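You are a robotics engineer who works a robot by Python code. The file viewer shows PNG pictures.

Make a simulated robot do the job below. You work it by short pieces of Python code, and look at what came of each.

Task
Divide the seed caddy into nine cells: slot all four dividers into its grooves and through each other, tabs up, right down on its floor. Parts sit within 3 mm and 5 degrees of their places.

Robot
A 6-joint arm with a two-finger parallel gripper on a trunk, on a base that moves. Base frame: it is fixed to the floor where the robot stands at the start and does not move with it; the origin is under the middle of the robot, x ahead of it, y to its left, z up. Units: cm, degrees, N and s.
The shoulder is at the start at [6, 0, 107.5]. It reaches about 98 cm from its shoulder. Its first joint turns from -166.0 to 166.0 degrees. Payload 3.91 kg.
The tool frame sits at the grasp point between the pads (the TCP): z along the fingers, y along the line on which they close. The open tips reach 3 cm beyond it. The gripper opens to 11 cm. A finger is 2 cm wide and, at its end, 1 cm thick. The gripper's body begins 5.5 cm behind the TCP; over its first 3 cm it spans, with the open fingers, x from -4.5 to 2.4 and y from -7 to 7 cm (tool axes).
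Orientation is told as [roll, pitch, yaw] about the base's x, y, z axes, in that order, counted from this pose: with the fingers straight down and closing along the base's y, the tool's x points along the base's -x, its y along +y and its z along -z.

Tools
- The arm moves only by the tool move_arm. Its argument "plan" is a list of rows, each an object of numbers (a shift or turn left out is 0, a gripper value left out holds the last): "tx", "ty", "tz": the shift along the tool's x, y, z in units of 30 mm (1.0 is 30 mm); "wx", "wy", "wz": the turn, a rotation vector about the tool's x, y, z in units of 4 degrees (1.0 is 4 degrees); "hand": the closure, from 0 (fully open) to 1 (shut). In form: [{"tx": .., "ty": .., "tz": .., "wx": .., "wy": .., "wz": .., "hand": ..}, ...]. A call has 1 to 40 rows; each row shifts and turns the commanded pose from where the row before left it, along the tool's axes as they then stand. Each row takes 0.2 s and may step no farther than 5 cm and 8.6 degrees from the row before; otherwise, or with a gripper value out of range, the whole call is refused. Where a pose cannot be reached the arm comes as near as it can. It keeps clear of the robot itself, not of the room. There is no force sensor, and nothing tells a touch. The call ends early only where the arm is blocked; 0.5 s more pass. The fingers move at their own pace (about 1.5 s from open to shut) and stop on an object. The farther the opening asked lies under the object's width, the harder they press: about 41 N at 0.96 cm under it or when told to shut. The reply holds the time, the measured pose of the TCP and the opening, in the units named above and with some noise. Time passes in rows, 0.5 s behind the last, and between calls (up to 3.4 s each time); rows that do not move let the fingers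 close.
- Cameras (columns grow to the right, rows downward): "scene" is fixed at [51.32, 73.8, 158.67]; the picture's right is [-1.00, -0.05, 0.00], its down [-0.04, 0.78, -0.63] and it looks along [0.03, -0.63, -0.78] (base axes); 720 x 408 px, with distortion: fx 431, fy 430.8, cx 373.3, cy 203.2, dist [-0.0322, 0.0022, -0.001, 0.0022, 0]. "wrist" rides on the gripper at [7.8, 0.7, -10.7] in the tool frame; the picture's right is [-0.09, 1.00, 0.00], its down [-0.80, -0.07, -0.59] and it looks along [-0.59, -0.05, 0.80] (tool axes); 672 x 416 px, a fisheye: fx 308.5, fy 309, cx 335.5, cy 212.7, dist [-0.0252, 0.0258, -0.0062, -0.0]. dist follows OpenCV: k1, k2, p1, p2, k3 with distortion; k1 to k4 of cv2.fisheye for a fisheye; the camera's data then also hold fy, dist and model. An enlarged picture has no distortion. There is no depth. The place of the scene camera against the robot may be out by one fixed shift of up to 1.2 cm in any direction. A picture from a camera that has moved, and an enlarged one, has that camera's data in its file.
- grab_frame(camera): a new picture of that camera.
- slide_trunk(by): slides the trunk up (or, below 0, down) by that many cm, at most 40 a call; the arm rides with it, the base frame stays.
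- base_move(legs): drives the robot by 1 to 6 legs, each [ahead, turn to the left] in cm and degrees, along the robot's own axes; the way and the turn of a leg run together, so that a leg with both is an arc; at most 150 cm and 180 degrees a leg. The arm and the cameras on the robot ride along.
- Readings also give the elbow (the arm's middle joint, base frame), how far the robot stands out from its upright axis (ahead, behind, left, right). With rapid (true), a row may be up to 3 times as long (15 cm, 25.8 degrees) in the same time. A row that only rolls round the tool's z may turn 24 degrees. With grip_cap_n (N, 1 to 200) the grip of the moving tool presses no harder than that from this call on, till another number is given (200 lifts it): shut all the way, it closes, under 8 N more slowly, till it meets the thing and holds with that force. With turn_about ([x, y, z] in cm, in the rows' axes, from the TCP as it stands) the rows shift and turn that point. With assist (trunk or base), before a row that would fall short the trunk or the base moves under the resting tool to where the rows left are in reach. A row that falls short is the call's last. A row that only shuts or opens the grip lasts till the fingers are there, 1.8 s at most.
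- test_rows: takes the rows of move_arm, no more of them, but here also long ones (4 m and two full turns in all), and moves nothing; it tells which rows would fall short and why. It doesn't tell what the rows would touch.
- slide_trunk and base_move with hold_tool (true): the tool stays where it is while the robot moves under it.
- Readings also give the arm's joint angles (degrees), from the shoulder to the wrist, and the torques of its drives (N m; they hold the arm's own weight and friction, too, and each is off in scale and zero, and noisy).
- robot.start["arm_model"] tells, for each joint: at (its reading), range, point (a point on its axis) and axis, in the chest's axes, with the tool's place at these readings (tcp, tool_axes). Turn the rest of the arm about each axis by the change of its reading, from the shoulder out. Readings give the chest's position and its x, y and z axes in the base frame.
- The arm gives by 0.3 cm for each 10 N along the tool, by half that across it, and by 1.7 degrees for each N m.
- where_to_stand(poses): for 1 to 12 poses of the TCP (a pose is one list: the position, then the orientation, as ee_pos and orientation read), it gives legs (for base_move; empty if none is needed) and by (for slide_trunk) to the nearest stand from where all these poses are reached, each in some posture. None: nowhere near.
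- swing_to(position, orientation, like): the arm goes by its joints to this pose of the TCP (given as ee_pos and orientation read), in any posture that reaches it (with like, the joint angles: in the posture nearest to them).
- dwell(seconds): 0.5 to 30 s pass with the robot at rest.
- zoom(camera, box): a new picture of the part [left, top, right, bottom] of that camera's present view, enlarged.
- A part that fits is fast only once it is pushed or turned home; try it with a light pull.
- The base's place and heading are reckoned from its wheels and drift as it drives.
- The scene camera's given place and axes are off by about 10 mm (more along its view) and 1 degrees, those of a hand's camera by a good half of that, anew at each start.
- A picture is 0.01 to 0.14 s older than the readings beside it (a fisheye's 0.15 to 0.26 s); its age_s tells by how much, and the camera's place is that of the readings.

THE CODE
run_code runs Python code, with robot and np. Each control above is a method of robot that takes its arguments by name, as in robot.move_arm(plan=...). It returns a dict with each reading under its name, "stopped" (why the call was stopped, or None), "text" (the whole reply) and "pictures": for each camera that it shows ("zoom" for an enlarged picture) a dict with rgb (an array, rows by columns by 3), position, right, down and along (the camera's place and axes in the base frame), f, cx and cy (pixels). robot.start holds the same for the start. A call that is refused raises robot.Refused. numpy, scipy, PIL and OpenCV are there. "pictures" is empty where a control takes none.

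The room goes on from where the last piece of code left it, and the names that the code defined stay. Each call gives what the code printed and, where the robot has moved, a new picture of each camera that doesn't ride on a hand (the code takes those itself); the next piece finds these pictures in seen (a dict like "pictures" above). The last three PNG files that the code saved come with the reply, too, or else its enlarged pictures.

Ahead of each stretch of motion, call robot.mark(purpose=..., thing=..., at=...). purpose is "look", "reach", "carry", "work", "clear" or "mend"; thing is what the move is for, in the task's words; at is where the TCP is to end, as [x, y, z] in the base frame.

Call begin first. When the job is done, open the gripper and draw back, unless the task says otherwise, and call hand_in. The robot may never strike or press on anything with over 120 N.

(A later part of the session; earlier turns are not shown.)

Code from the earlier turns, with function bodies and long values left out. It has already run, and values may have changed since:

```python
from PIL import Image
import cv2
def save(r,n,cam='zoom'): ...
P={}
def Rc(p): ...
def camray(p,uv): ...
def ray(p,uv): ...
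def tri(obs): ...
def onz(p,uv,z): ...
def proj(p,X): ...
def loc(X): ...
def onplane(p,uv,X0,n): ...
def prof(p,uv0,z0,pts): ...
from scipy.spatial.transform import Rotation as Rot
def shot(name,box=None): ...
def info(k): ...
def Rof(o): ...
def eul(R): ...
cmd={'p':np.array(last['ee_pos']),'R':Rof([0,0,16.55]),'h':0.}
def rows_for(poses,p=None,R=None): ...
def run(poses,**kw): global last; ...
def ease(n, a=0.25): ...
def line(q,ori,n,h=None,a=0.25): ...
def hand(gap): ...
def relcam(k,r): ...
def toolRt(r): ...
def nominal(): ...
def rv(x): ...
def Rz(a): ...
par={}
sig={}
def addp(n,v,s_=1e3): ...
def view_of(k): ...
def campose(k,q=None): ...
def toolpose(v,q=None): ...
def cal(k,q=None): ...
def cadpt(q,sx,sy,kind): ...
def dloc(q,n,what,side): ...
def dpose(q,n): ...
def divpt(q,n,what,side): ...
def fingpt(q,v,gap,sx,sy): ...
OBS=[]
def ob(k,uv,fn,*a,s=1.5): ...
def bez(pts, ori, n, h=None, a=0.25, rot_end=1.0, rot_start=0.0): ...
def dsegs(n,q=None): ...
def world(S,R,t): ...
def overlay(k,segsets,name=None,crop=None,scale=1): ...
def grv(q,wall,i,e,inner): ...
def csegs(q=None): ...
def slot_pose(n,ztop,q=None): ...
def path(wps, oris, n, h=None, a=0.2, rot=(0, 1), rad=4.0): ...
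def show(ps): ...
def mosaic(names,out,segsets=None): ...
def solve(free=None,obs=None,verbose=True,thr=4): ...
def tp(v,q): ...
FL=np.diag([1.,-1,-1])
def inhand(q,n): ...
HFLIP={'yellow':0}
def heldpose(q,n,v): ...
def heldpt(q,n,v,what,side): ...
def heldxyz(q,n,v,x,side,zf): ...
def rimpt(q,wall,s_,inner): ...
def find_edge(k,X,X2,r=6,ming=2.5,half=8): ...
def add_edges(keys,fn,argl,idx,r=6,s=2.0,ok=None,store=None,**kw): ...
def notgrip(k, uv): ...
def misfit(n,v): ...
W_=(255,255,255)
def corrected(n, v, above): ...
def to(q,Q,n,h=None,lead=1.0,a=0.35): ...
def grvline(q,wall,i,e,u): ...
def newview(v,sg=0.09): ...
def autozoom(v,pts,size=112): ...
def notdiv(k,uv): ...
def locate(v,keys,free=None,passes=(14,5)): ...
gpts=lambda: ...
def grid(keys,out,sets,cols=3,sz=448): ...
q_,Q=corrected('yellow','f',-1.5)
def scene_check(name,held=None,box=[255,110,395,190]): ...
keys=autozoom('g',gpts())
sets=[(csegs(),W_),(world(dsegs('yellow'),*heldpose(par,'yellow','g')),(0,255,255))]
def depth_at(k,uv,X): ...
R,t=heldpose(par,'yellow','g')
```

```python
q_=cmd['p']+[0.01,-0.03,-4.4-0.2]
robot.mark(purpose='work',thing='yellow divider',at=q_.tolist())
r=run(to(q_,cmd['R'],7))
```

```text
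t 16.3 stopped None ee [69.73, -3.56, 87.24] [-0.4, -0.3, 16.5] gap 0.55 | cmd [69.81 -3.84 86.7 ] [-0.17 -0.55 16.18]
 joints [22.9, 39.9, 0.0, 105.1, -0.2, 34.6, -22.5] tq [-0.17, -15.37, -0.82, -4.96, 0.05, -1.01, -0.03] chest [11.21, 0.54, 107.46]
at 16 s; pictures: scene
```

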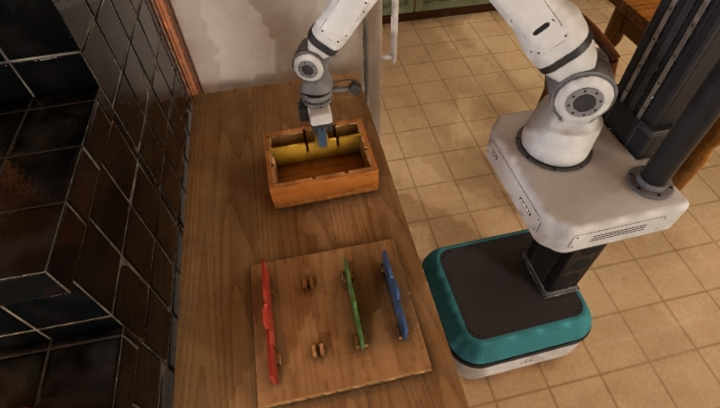

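```python
newview('h',0.15);keys=autozoom('h',gpts());shot('h_d',[275,0,395,120])
obf=locate('h',keys,passes=(18,5));misfit('yellow','h')
sets=[(csegs(),W_),(world(dsegs('yellow'),*heldpose(par,'yellow','h')),(0,255,255))]
Image.fromarray(P['h_0']['rgb']).save('h_0.png');scene_check('zh');grid(keys+['h_d'],'m',sets)
```

```text
tool [69.69 -3.57 87.2 ] [-0.28 -0.33 16.43] cmd [69.81 -3.84 86.7 ] [-0.17 -0.55 16.18]
edges 25 12
rms px 0.8997188843609359 37
edges 25 12
v_h [-0.073, -0.021, 0.076, 0.054, -0.041, -0.087] +- [0.01, 0.01, 0.01, 0.08, 0.06, 0.05]
rms px 0.5200245656458596 37
   A bottom along 0.006 across -0.015 above rim -5.537
   B bottom along 0.006 across -0.001 above rim -5.570
   tab root along 0.014 across -0.005 above rim -0.153
   rot [-0.02  0.08  0.04]
at 16 s; pictures: h_0.png, zh.png, m.png
```

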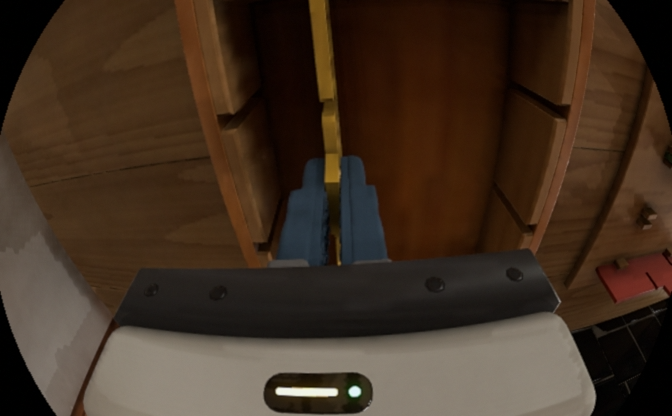

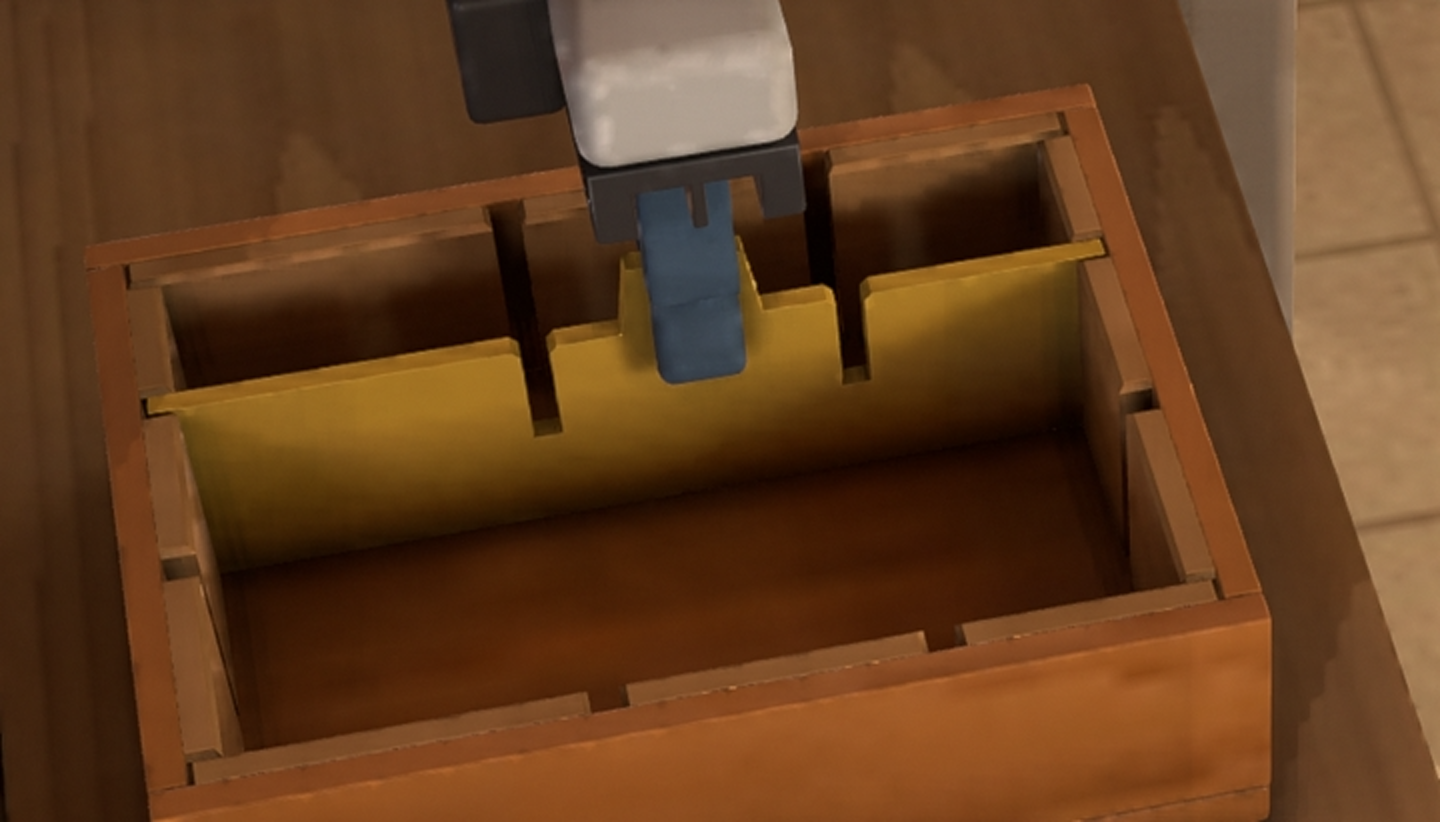

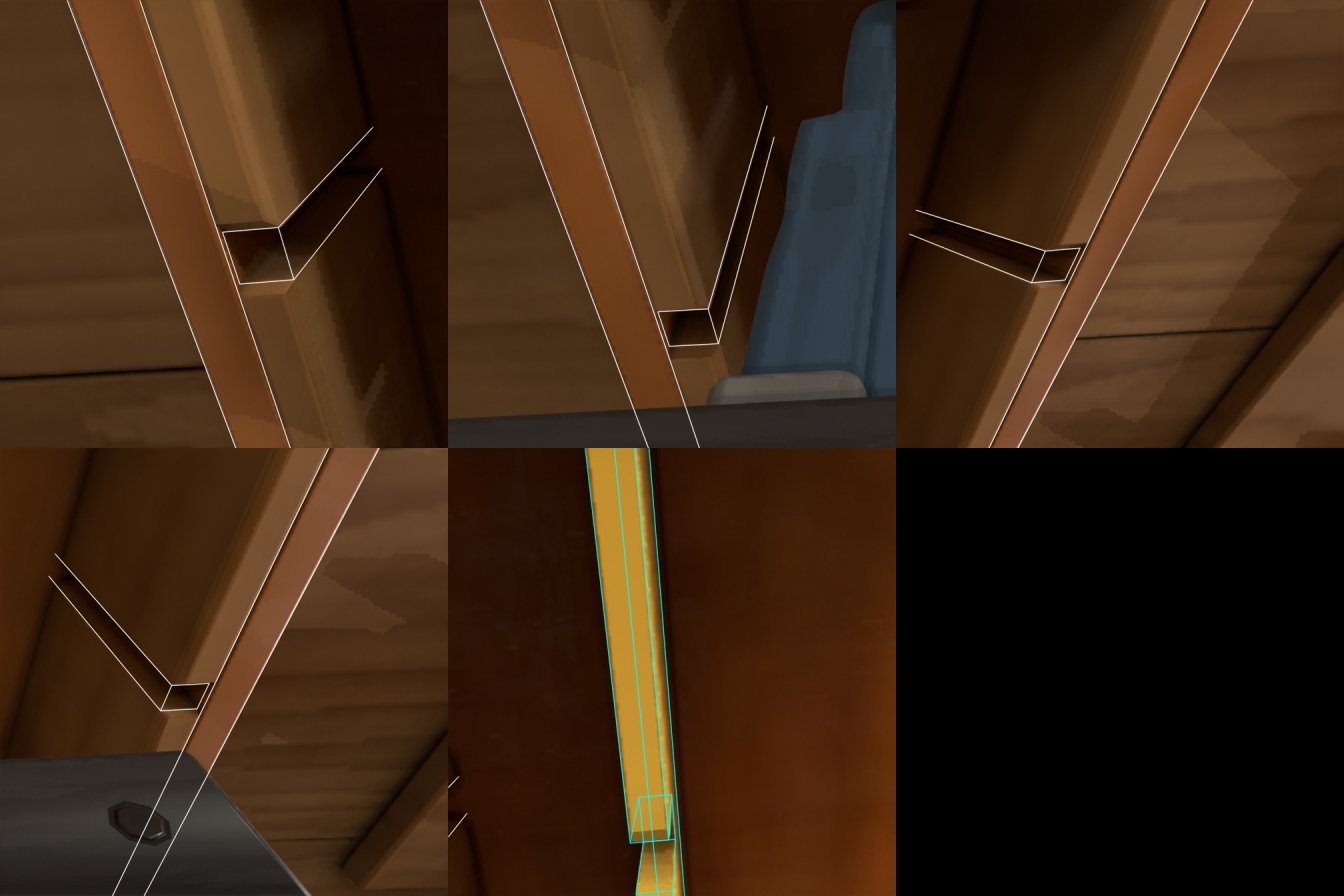

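```python
FLOOR=-5.56
def release():
    q_=cmd['p']+[0,0,0.3]
    return [(q_,cmd['R'],None),(q_,cmd['R'],hand(2.6))]
def chain(*fs):
    keep=dict(cmd);out=[]
    for f in fs:
        ps=f();out+=ps;cmd['p']=np.array(ps[-1][0]);cmd['R']=ps[-1][1]
    cmd.update(keep);return out
def leave_and_reach(n,yaw,zh=92.):
    y=par[n]
    ps1=release()
    def f():
        p0=cmd['p']
        ps=path([[p0[0],p0[1],96.5],[y[0],y[1],96.5],[y[0],y[1],zh]],[0,0,yaw],None,None,a=0.14,rot=(0.1,0.93),rad=[(5,8),(9,4.3)])
        return [(a,b,hand(2.6) if i<4 else hand(3.6)) for i,(a,b,_) in enumerate(ps)]
    ps=chain(lambda:ps1,f);return ps[:2],ps[2:]
p1,p2=leave_and_reach('blue',par['blue'][2]);show(p1+p2);tr=robot.test_rows(plan=rows_for(p1+p2))['text'];print(tr)
if tr.startswith('every'):
    robot.mark(purpose='clear',thing='yellow divider',at=p1[-1][0].tolist());r=run(p1)
    robot.mark(purpose='reach',thing='blue divider',at=[float(par['blue'][0]),float(par['blue'][1]),86.9]);r=run(p2)
```

```text
[69.81 -3.84 87.  ] [-0.17 -0.55 16.18] None
[69.81 -3.84 87.  ] [-0.17 -0.55 16.18] 0.7642792384406165
[69.81 -3.84 87.53] [-0.17 -0.55 16.18] 0.7642792384406165
[69.81 -3.84 89.12] [-0.17 -0.55 16.18] 0.7642792384406165
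[69.81 -3.84 91.64] [-0.17 -0.55 16.18] 0.7642792384406165
[69.45 -3.07 94.23] [-0.16 -0.53 19.06] 0.7642792384406165
[68.11 -0.24 96.07] [-0.15 -0.49 25.12] 0.6736174070716228
[66.39  3.42 96.5 ] [-0.14 -0.45 32.9 ] 0.6736174070716228
[64.83  6.75 96.5 ] [-0.12 -0.4  40.69] 0.6736174070716228
[63.35  9.89 96.5 ] [-0.11 -0.35 48.47] 0.6736174070716228
[61.93 12.92 96.5 ] [-0.09 -0.3  56.26] 0.6736174070716228
[60.52 15.91 96.5 ] [-0.08 -0.25 64.05] 0.6736174070716228
[59.1  18.94 96.5 ] [-0.06 -0.21 71.83] 0.6736174070716228
[57.63 22.05 96.5 ] [-0.05 -0.16 79.62] 0.6736174070716228
[56.08 25.35 96.5 ] [-0.03 -0.11 87.41] 0.6736174070716228
[54.37 28.99 96.48] [-0.02 -0.06 95.19] 0.6736174070716228
[52.52 32.92 95.87] [ -0.01  -0.02 102.45] 0.6736174070716228
[51.3  35.51 94.07] [  0.     0.   105.07] 0.6736174070716228
[51.07 36.   92.53] [  0.     0.   105.07] 0.6736174070716228
[51.06 36.02 92.  ] [  0.     0.   105.07] 0.6736174070716228
every row is in reach
t 17.2 stopped None ee [69.73, -3.59, 86.86] [-0.4, -0.2, 16.4] gap 2.63 | cmd [69.81 -3.84 87.  ] [-0.17 -0.55 16.18]
 joints [22.9, 40.1, 0.0, 105.3, -0.2, 34.2, -22.6] tq [-0.4, -21.35, -0.78, -6.17, -0.13, -0.14, 0.04] chest [11.28, 0.54, 107.51]
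t 21.1 stopped None ee [50.94, 36.28, 91.82] [0.3, -0.1, 105.1] gap 3.65 | cmd [51.06 36.02 92.  ] [  0.     0.   105.07]
 joints [-28.4, 29.9, 0.0, 114.3, 0.4, 35.8, -60.5] tq [0.17, -18.81, -0.74, -6.25, -0.06, -0.1, 0.0] chest [11.3, 0.55, 107.53]
at 21 s; pictures: scene
```

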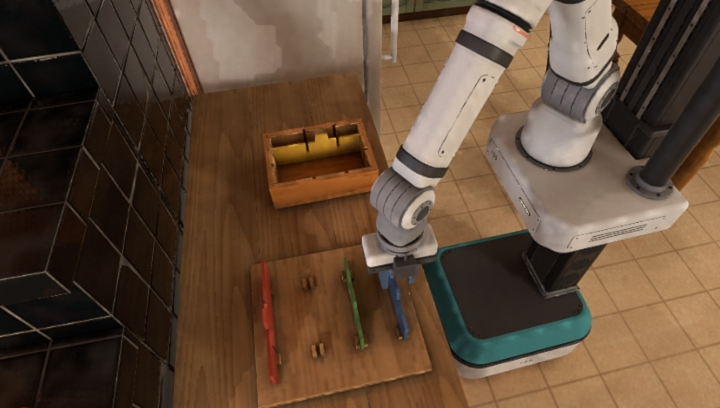

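```python
newview('i');shot('i_1',[275,0,395,120]);shot('i_2',[265,110,415,260]);shot('i_3',[130,60,290,220])
alld=[(world(dsegs(n),*dpose(par,n)),(255,255,255)) for n in('blue','green','red')]
scene_check('zi');grid(['i_1','i_2'],'m',None,cols=2,sz=672);grid(['i_1','i_2','i_3'],'m2',alld)
```

```text
tool [50.68 36.11 91.98] [  0.29  -0.22 105.12] cmd [51.06 36.02 92.  ] [  0.     0.   105.07]
at 21 s; pictures: zi.png, m.png, m2.png
```

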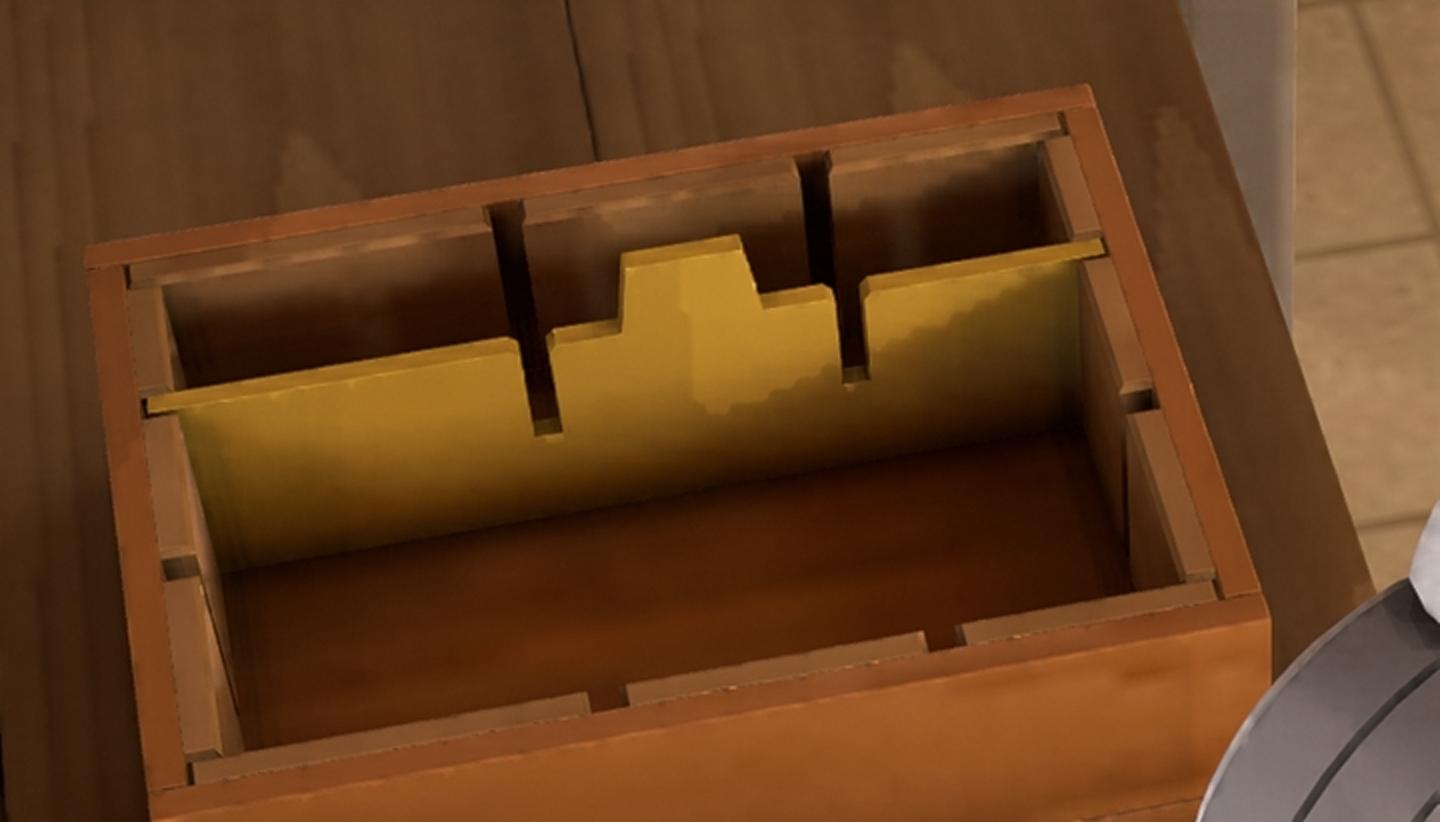

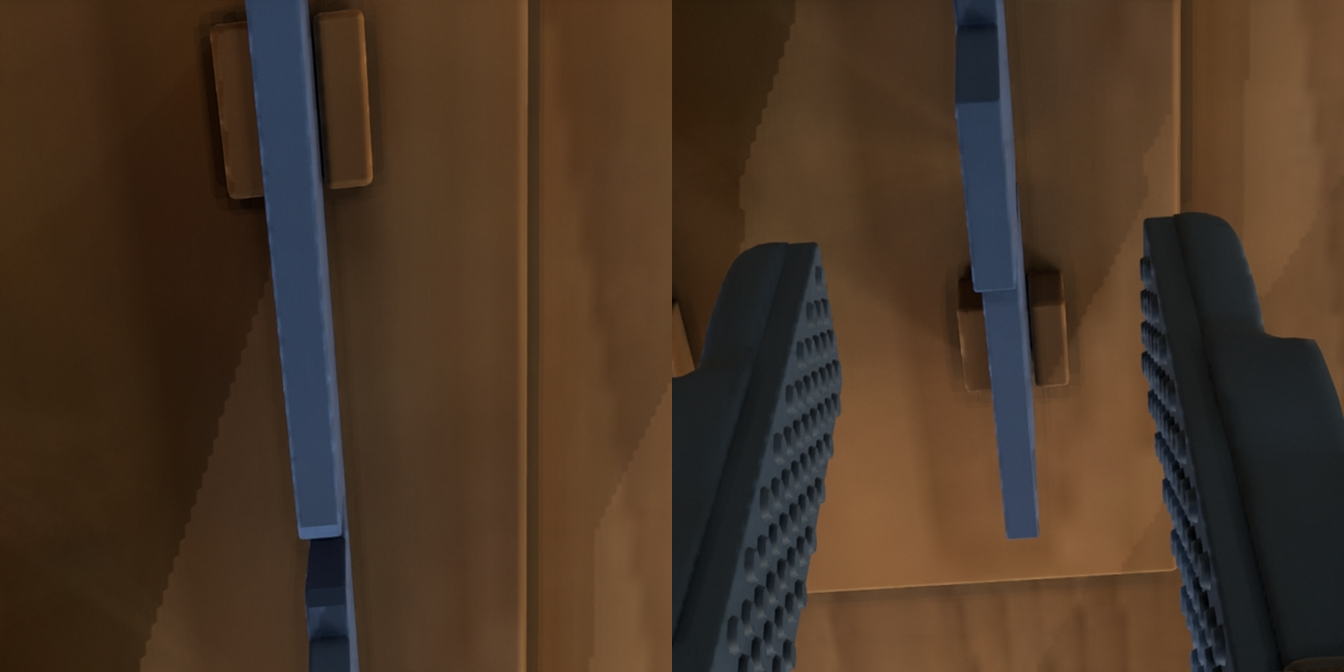

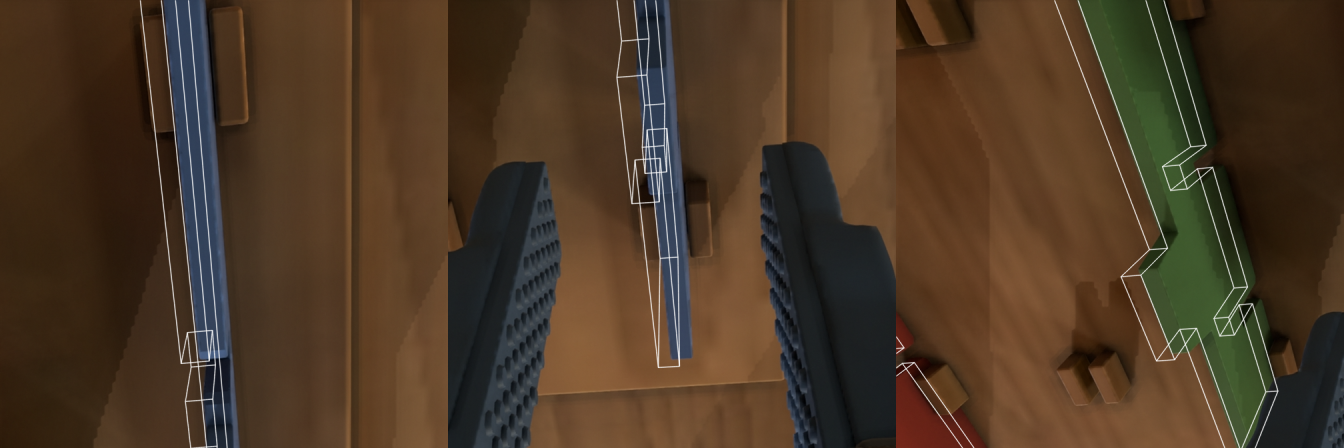

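```python
def divxyz(q,n,x,side,zf):
    R,t=dpose(q,n);return R@[x,side*q['dth'][0]/2,-zf*q['dth'][1]]+t
sig['v_i']=(np.zeros(6),np.array([.3,.3,.12,.1,.1,.15]))
obi=[]
for k,uv,a in [('i_2',(285,103),('blue','tA',-1)),('i_2',(327,101),('blue','tA',1)),('i_2',(301,291),('blue','tB',-1)),('i_2',(343,289),('blue','tB',1)),('i_2',(334,538),('blue','B',-1)),('i_2',(367,536),('blue','B',1))]: obi.append((k,np.array(uv,float),divpt,a,1.5))
solve(['v_i'],obi)
print(add_edges(['i_1'],divxyz,[('blue',x,sd,0) for x in np.arange(-8.5,-3.4,0.7) for sd in(1,-1)],1,r=6,store=obi))
OBS+=obi
solve(['v_i','blue','short'],[o for o in OBS if o[2] in(divpt,divxyz)],thr=5)
def reldiv(n,v):
    Rt,tt=toolpose(v);Rd,td=dpose(par,n);print('tool',tt,eul(Rt),'divider in tool',Rt.T@(td-tt),np.degrees(Rot.from_matrix(Rt.T@Rd@(FL@Rz(HFLIP[n])).T).as_rotvec()))
HFLIP.update(blue=180,red=0,green=180);reldiv('blue','i')
alld=[(world(dsegs(n),*dpose(par,n)),(255,255,255)) for n in('blue','green','red')]
grid(['i_1','i_2','i_3'],'m2',alld)
```

```text
v_i [0.358, 0.116, 0.287, 0.024, 0.006, 0.076] +- [0.02, 0.03, 0.07, 0.1, 0.1, 0.12]
rms px 0.9171616710469023 6
8
v_i [0.347, 0.119, 0.276, 0.025, 0.011, 0.005] +- [0.02, 0.05, 0.08, 0.1, 0.1, 0.12]
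blue [51.065, 36.019, 105.088, -0.041] +- [0.02, 0.02, 0.13, 0.38]
short [9.345, 7.579] +- [0.05, 0.02]
rms px 1.1982167446440422 80
   a6 [391. 341.] ('yellow', 'tA', 1) [ 6.3  -0.14]
tool [51.03 36.23 92.26] [  0.29  -0.25 105.12] divider in tool [ 0.24 -0.02  7.38] [0.33 0.25 0.03]
at 21 s; pictures: m2.png
```

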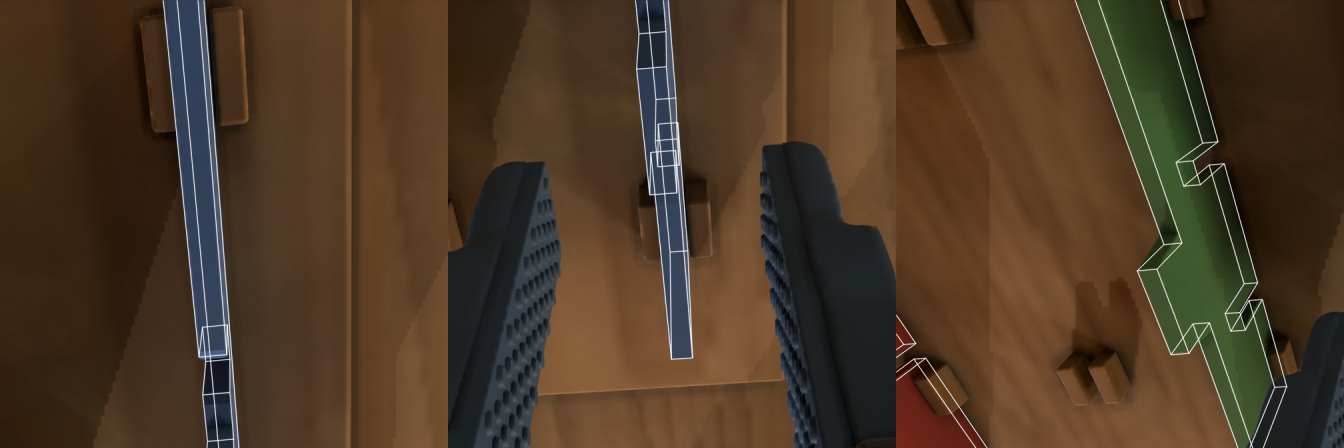

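```python
def grasp(n,v,zfix=0.):
    y=par[n];R,t=toolpose(v)
    tgt=cmd['p']+(np.array([y[0],y[1],par['rz'][0]+2.0])-t)+[0,0,zfix]
    robot.mark(purpose='reach',thing=n+' divider',at=tgt.tolist())
    ps=to(tgt,cmd['R'],4,hand(2.4),lead=0.8)
    ps.append((ps[-1][0],ps[-1][1],hand(2.4)));ps.append((ps[-1][0],ps[-1][1],1.0))
    return run(ps)
r=grasp('blue','i',0.1)
```

```text
t 23.0 stopped None ee [51.0, 35.88, 86.55] [0.2, -0.1, 105.1] gap 0.56 | cmd [51.1  35.81 86.71] [  0.     0.   105.07]
 joints [-28.2, 35.9, 0.0, 115.3, 0.4, 28.8, -60.8] tq [-0.6, -19.47, -0.77, -4.72, -0.14, 0.2, 0.12] chest [11.3, 0.55, 107.52]
at 23 s; pictures: scene
```

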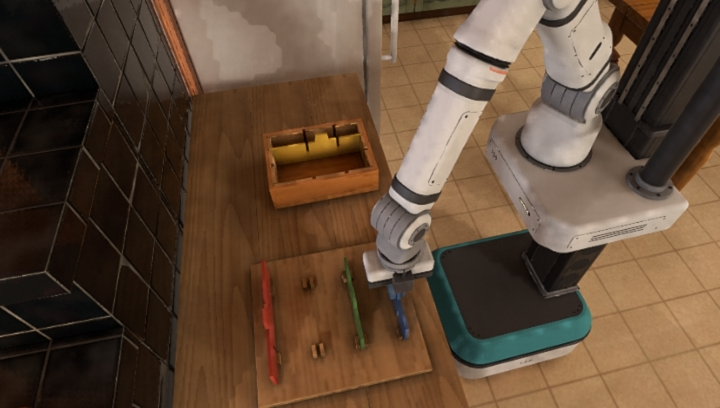

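```python
newview('j',0.3);shot('j_1',[275,0,395,120]);shot('j_2',[265,130,405,270]);grid(['j_1','j_2'],'m',None,cols=2,sz=672)
def carry_plan(n,yaw,off=(0,0,0),zc=99.,above=1.8,rot=(0.16,0.92)):
    Rg,tg=slot_pose(n,par['cad'][2]+5.4+above);tgt=tg+[0,0,2.0]+np.array(off);p0=cmd['p']
    return path([[p0[0],p0[1],zc],[tgt[0],tgt[1],zc],tgt],[0,0,yaw],None,None,a=0.1,rot=rot,rad=[(3.5,8),(8,zc-tgt[2]-0.3)])
ps=carry_plan('blue',par['cad'][3]-90,zc=99.5,above=2.2,rot=(0.16,0.93));show(ps);print(robot.test_rows(plan=rows_for(ps))['text'])
```

```text
tool [50.76 35.76 86.59] [  0.13  -0.22 105.3 ] cmd [51.1  35.81 86.71] [  0.     0.   105.07]
[51.1  35.81 87.17] [  0.     0.   105.07] None
[51.1  35.81 88.52] [  0.     0.   105.07] None
[51.1  35.81 90.78] [  0.     0.   105.07] None
[51.1  35.81 93.49] [  0.     0.   105.07] None
[51.1  35.8  96.19] [  0.    0.  102.5] None
[51.53 34.66 98.2 ] [ 0.    0.   94.57] None
[52.23 32.8  99.03] [ 0.    0.   86.65] None
[52.91 30.98 99.36] [ 0.    0.   78.72] None
[53.56 29.25 99.48] [ 0.   0.  70.8] None
[54.18 27.6  99.5 ] [ 0.    0.   62.88] None
[54.77 26.01 99.5 ] [ 0.    0.   54.95] None
[55.35 24.47 99.5 ] [ 0.    0.   47.03] None
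[55.91 22.96 99.5 ] [ 0.   0.  39.1] None
[56.47 21.48 99.5 ] [ 0.    0.   31.18] None
[57.02 20.01 99.5 ] [ 0.    0.   23.26] None
[57.57 18.55 99.5 ] [ 0.    0.   15.33] None
[58.12 17.09 99.5 ] [0.   0.   7.41] None
[58.67 15.62 99.5 ] [ 0.    0.   -0.52] None
[59.22 14.13 99.5 ] [ 0.    0.   -8.44] None
[59.79 12.62 99.5 ] [  0.     0.   -16.36] None
[60.37 11.08 99.5 ] [  0.     0.   -24.29] None
[60.97  9.49 99.5 ] [  0.     0.   -32.21] None
[61.59  7.83 99.5 ] [  0.     0.   -40.14] None
[62.24  6.09 99.5 ] [  0.     0.   -48.06] None
[62.94  4.23 99.47] [  0.     0.   -55.98] None
[63.7   2.2  99.25] [  0.     0.   -63.91] None
[64.53 -0.01 98.55] [  0.     0.   -71.83] None
[65.18 -1.76 96.83] [  0.     0.   -73.75] None
[65.29 -2.05 95.49] [  0.     0.   -73.75] None
[65.29 -2.06 95.04] [  0.     0.   -73.75] None
every row is in reach
at 23 s; pictures: scene, j_1.png, j_2.png, m.png
```

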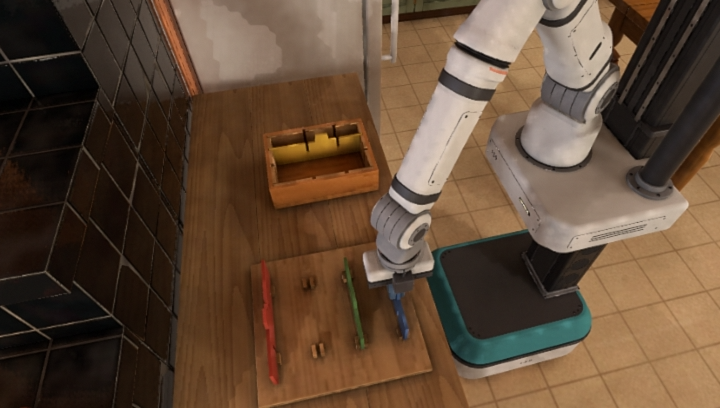

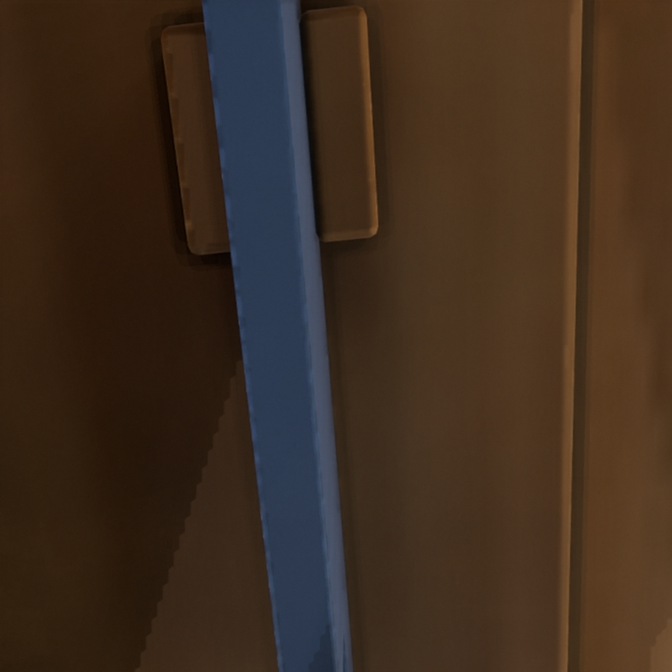

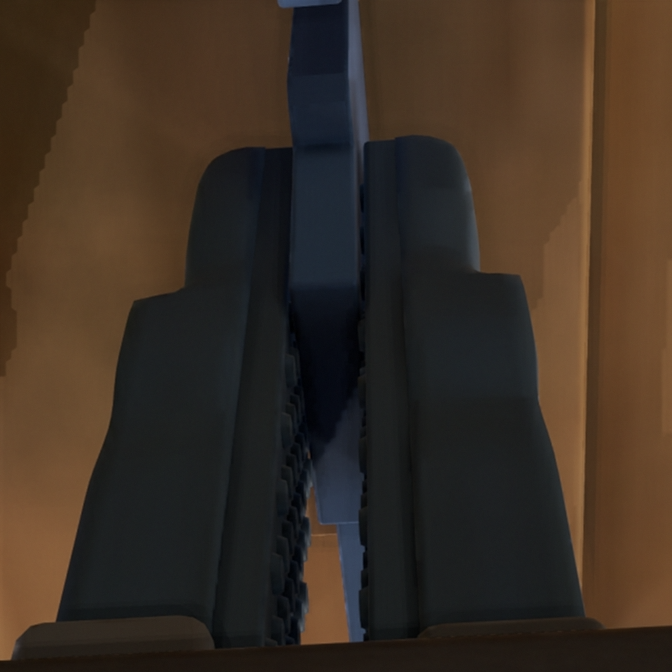

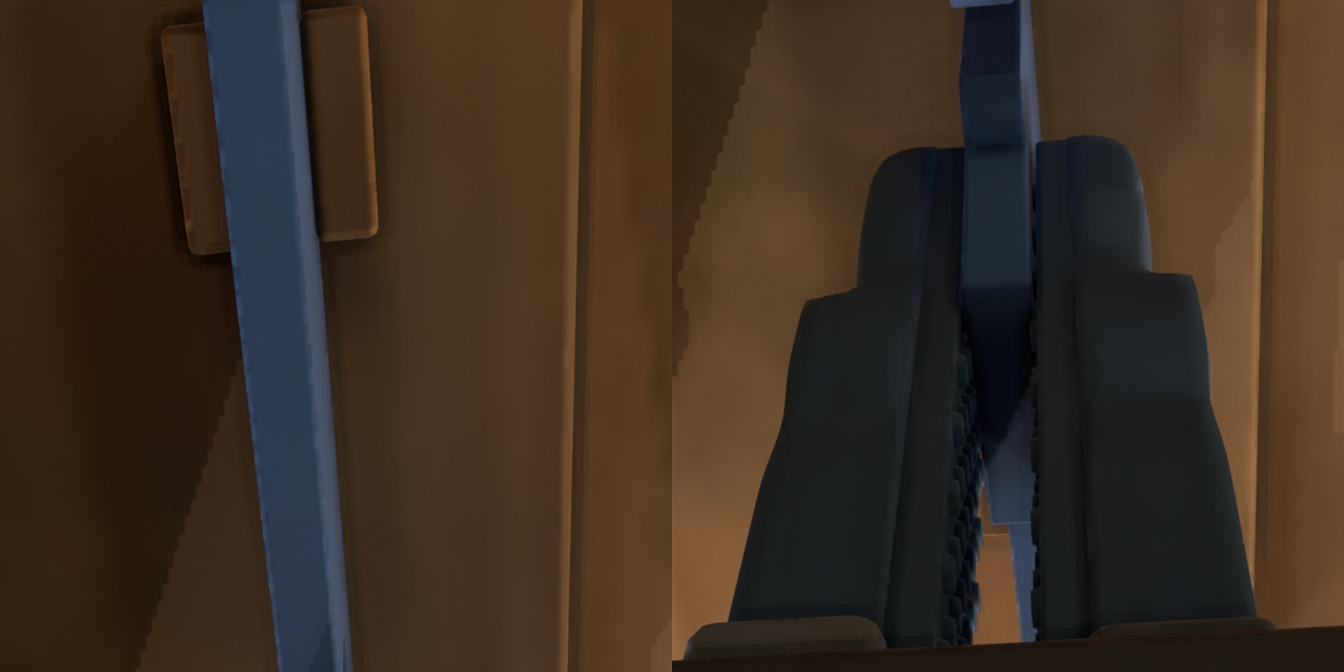

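```python
robot.mark(purpose='carry',thing='blue divider',at=[float(ps[-1][0][0]),float(ps[-1][0][1]),87.2])
r=run(ps)
```

```text
t 29.4 stopped None ee [65.16, -1.6, 94.94] [-0.1, -0.2, -73.5] gap 0.55 | cmd [65.29 -2.06 95.04] [  0.     0.   -73.75]
 joints [21.2, 27.1, 0.0, 112.9, -0.3, 40.0, 69.1] tq [-0.68, -18.34, -0.85, -6.9, -0.11, -0.12, 0.04] chest [11.28, 0.54, 107.53]
at 29 s; pictures: scene
```

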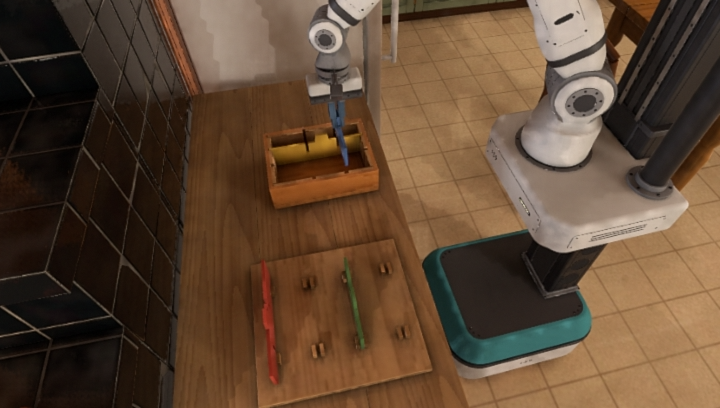

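```python
newview('k',0.25);shot('k_1',[275,0,395,120]);shot('k_2',[265,130,405,270])
cpts=lambda:[cadpt(par,sx,sy,'i') for sx in(-1,1) for sy in(-1,1)]
keys=autozoom('k',gpts()+cpts());print(keys)
Image.fromarray(P['k_0']['rgb']).save('k_0.png');scene_check('zk',box=[270,95,410,195]);grid(keys,'m',[(csegs(),W_)])
```

```text
tool [65.3  -1.79 95.09] [ -0.14  -0.25 -73.54] cmd [65.29 -2.06 95.04] [  0.     0.   -73.75]
['k_z0', 'k_z1', 'k_z2', 'k_z3', 'k_z4', 'k_z5', 'k_z6', 'k_z7', 'k_z8', 'k_z9']
at 29 s; pictures: k_0.png, zk.png, m.png
```

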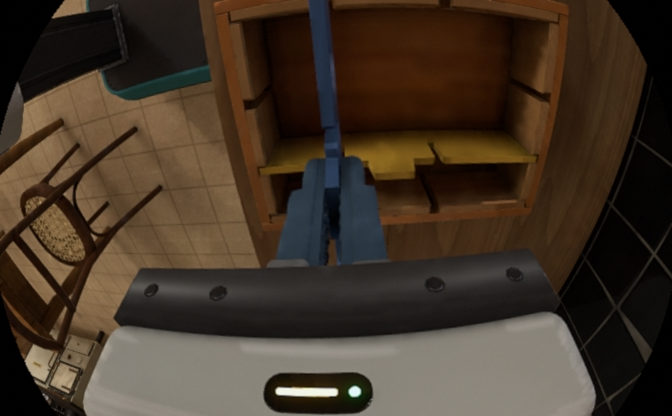

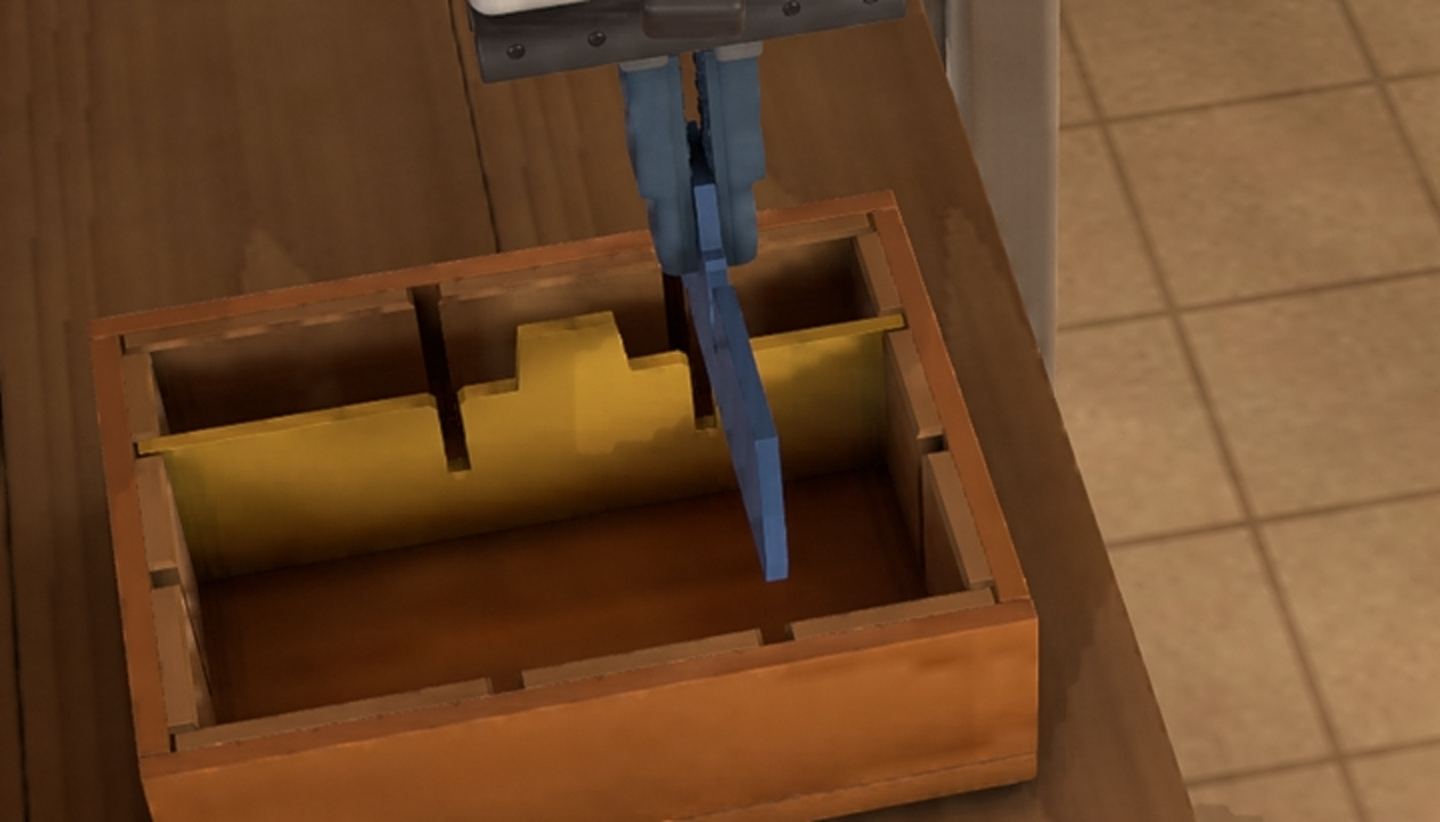

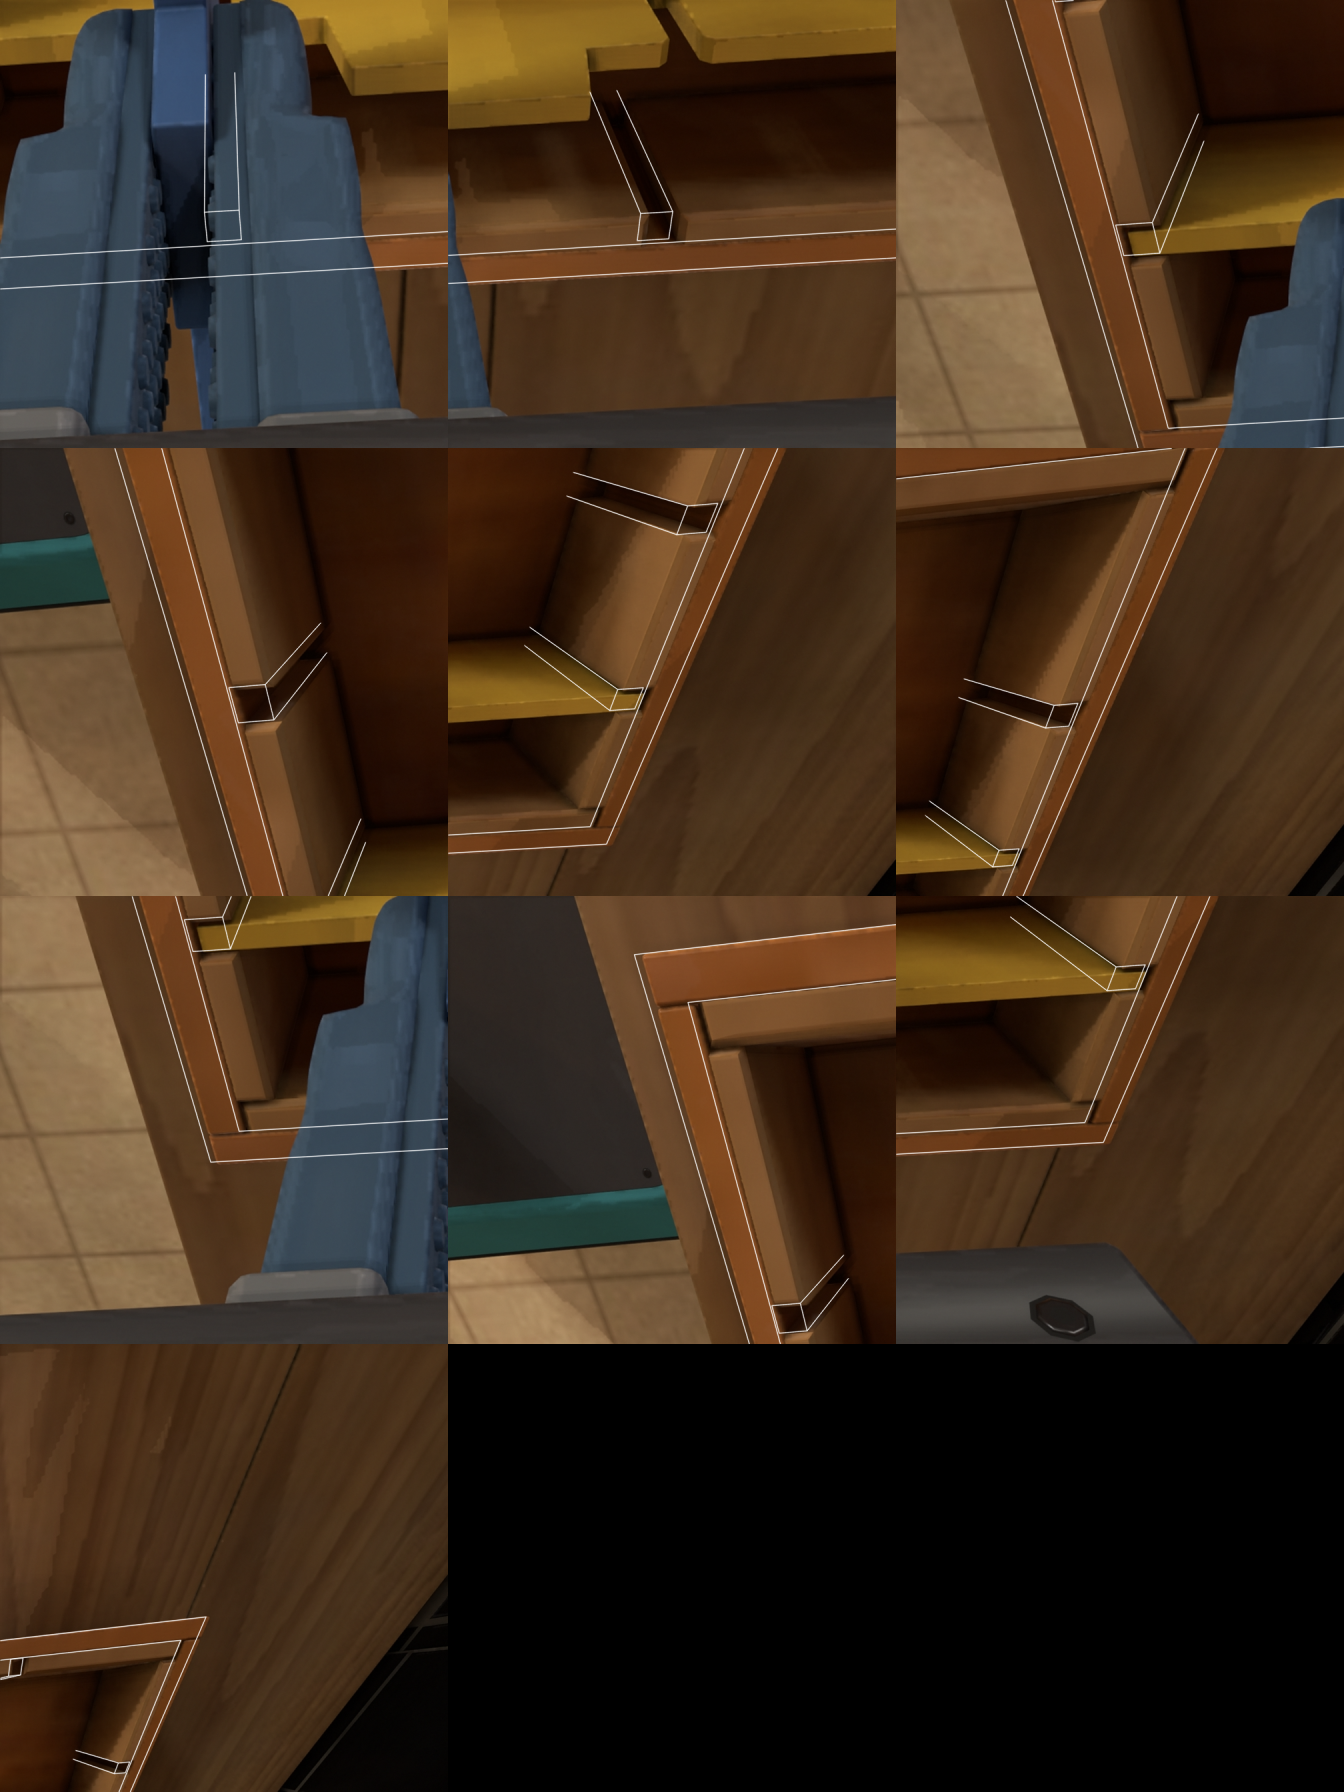

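```python
sig['v_k']=(np.zeros(6),np.array([.2,.2,.15,.1,.1,.2]))
obk=locate('k',keys[1:9],passes=(10,4))
grid(['k_1','k_2'],'m',None,cols=2,sz=672)
P['zk2']=save(robot.zoom(camera='scene',box=[300,110,390,180]),'zk2')
```

```text
edges 91 16
rms px 1.012585698853374 107
edges 134 13
v_k [-0.19, -0.033, -0.091, 0.05, -0.078, -0.0] +- [0.02, 0.01, 0.01, 0.06, 0.06, 0.03]
rms px 0.47329604667704905 147
at 29 s; pictures: m.png, zk2.png
```

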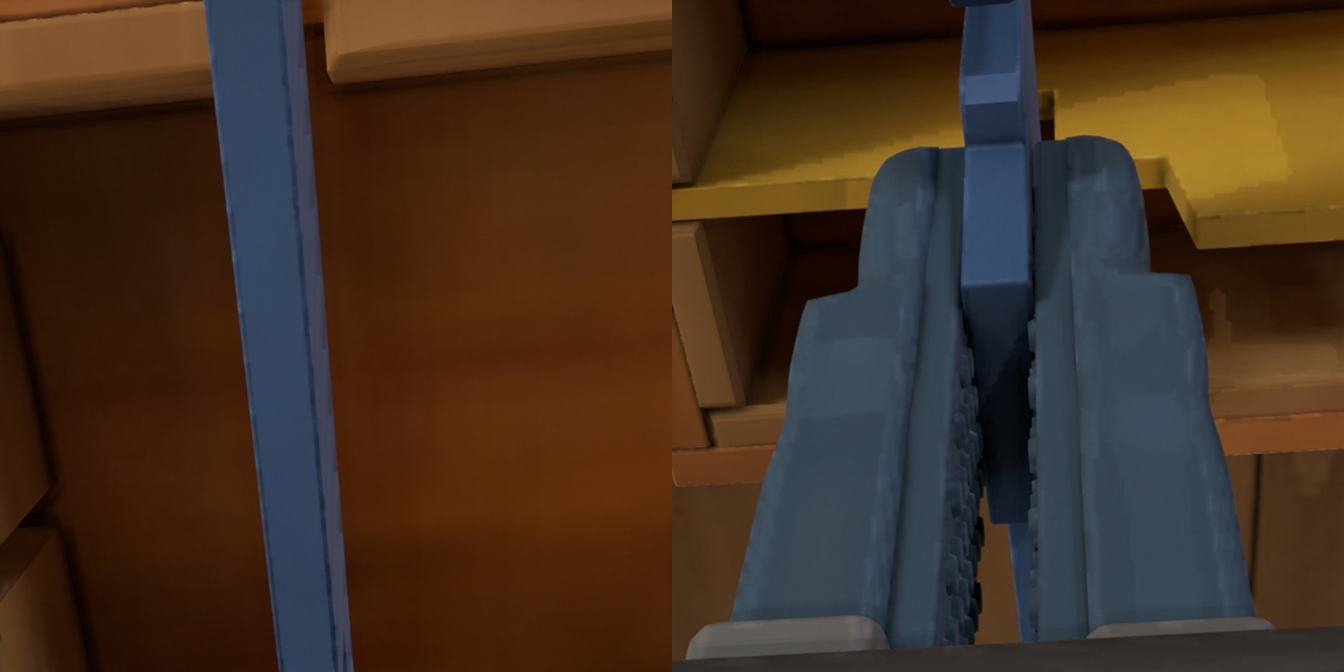

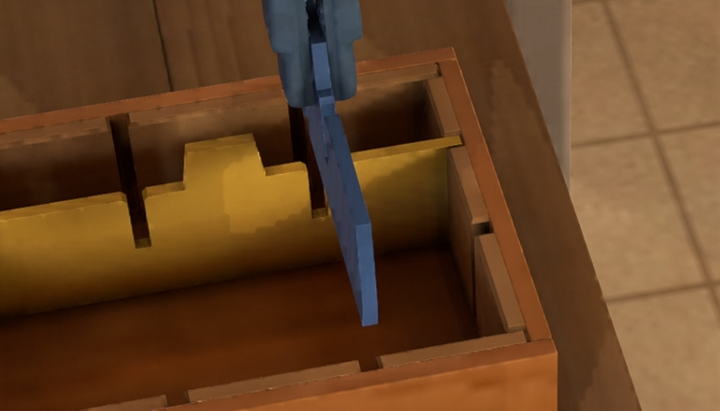

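```python
Rt,tt=toolpose('j');Rd,td=dpose(par,'blue');r0=np.degrees(Rot.from_matrix(Rt.T@Rd@(FL@Rz(180)).T).as_rotvec());print(r0)
addp('h_blue',[-0.12,0,1.9,-0.26,r0[1],0.06],[0.12,0.05,0.15,0.2,0.12,0.2])
obh=[(k,np.array(uv,float),heldpt,a,1.5) for k,uv,a in [('k_2',(289,287),('blue','k','tA',-1)),('k_2',(356,283),('blue','k','tA',1)),('k_2',(318,523),('blue','k','tB',-1)),('zk2',(357,226),('blue','k','A',1)),('zk2',(370,224),('blue','k','A',-1))]]
solve(['h_blue'],obh)
print(add_edges(['k_1'],heldxyz,[('blue','k',x,-1,0) for x in np.arange(-8.6,-3.4,0.5)]+[('blue','k',x,1,1) for x in np.arange(-8,-2.4,0.6)],2,r=5,s=2,store=obh))
OBS+=obh+obk
solve(['he_t','he_r','sc_t','sc_r','cad','cdim','gx','gy','rib','v_a','v_b','v_e','v_k','h_blue','h_yellow','short'],thr=5)
misfit('blue','k')
sets=[(csegs(),W_),(world(dsegs('blue'),*heldpose(par,'blue','k')),(0,255,255))]
overlay('zk2',sets,scale=2);grid(['k_1','k_2'],'m',sets,cols=2,sz=672)
```

```text
[0.17 0.22 0.22]
h_blue [-0.203, -0.002, 1.816, -0.243, 0.194, 0.054] +- [0.05, 0.01, 0.07, 0.2, 0.12, 0.16]
rms px 0.9983157593686524 5
20
he_t [-0.152, 0.264, -0.047] +- [0.02, 0.02, 0.02]
he_r [0.495, 0.301, -0.118] +- [0.04, 0.05, 0.04]
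sc_t [1.717, -0.214, -1.022] +- [0.18, 0.14, 0.21]
sc_r [0.119, -0.311, -0.271] +- [0.13, 0.12, 0.06]
cad [70.035, 0.249, 85.436, 16.259] +- [0.03, 0.03, 0.04, 0.05]
cdim [24.84, 18.873, 0.864, 6.882] +- [0.03, 0.02, 0.0, 0.04]
gx [-5.19, 2.384] +- [0.02, 0.02]
gy [-3.581, 1.785] +- [0.02, 0.01]
rib [0.73, 0.787, 0.135] +- [0.01, 0.01, 0.02]
v_a [0.109, 0.015, -0.037, -0.006, 0.02, -0.027] +- [0.04, 0.04, 0.03, 0.04, 0.04, 0.04]
v_b [-0.031, -0.125, -0.014, -0.03, 0.015, 0.098] +- [0.02, 0.03, 0.03, 0.05, 0.05, 0.05]
v_e [-0.1, -0.008, 0.049, 0.049, -0.011, -0.078] +- [0.04, 0.04, 0.04, 0.07, 0.06, 0.06]
v_k [-0.173, -0.039, -0.095, 0.049, -0.041, -0.001] +- [0.04, 0.03, 0.03, 0.07, 0.07, 0.05]
h_blue [-0.189, -0.006, 1.792, -0.276, 0.218, 0.027] +- [0.05, 0.01, 0.07, 0.1, 0.12, 0.09]
h_yellow [-0.049, 0.0, 1.992, -0.276, 0.306, 0.052] +- [0.03, 0.01, 0.04, 0.1, 0.13, 0.1]
short [9.376, 7.577] +- [0.04, 0.02]
rms px 0.8297196005030868 609
   a6 [391. 341.] ('yellow', 'tA', 1) [ 6.36 -0.15]
   e6 [166.17 550.22] ('+x', np.float64(7.0), 1) [5.23 0.  ]
   A bottom along -0.088 across -0.123 above rim 2.368
   B bottom along -0.089 across -0.073 above rim 2.366
   tab root along -0.088 across -0.113 above rim 7.769
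   rot [0.19 0.01 0.17]
at 29 s; pictures: zk2o.png, m.png
```

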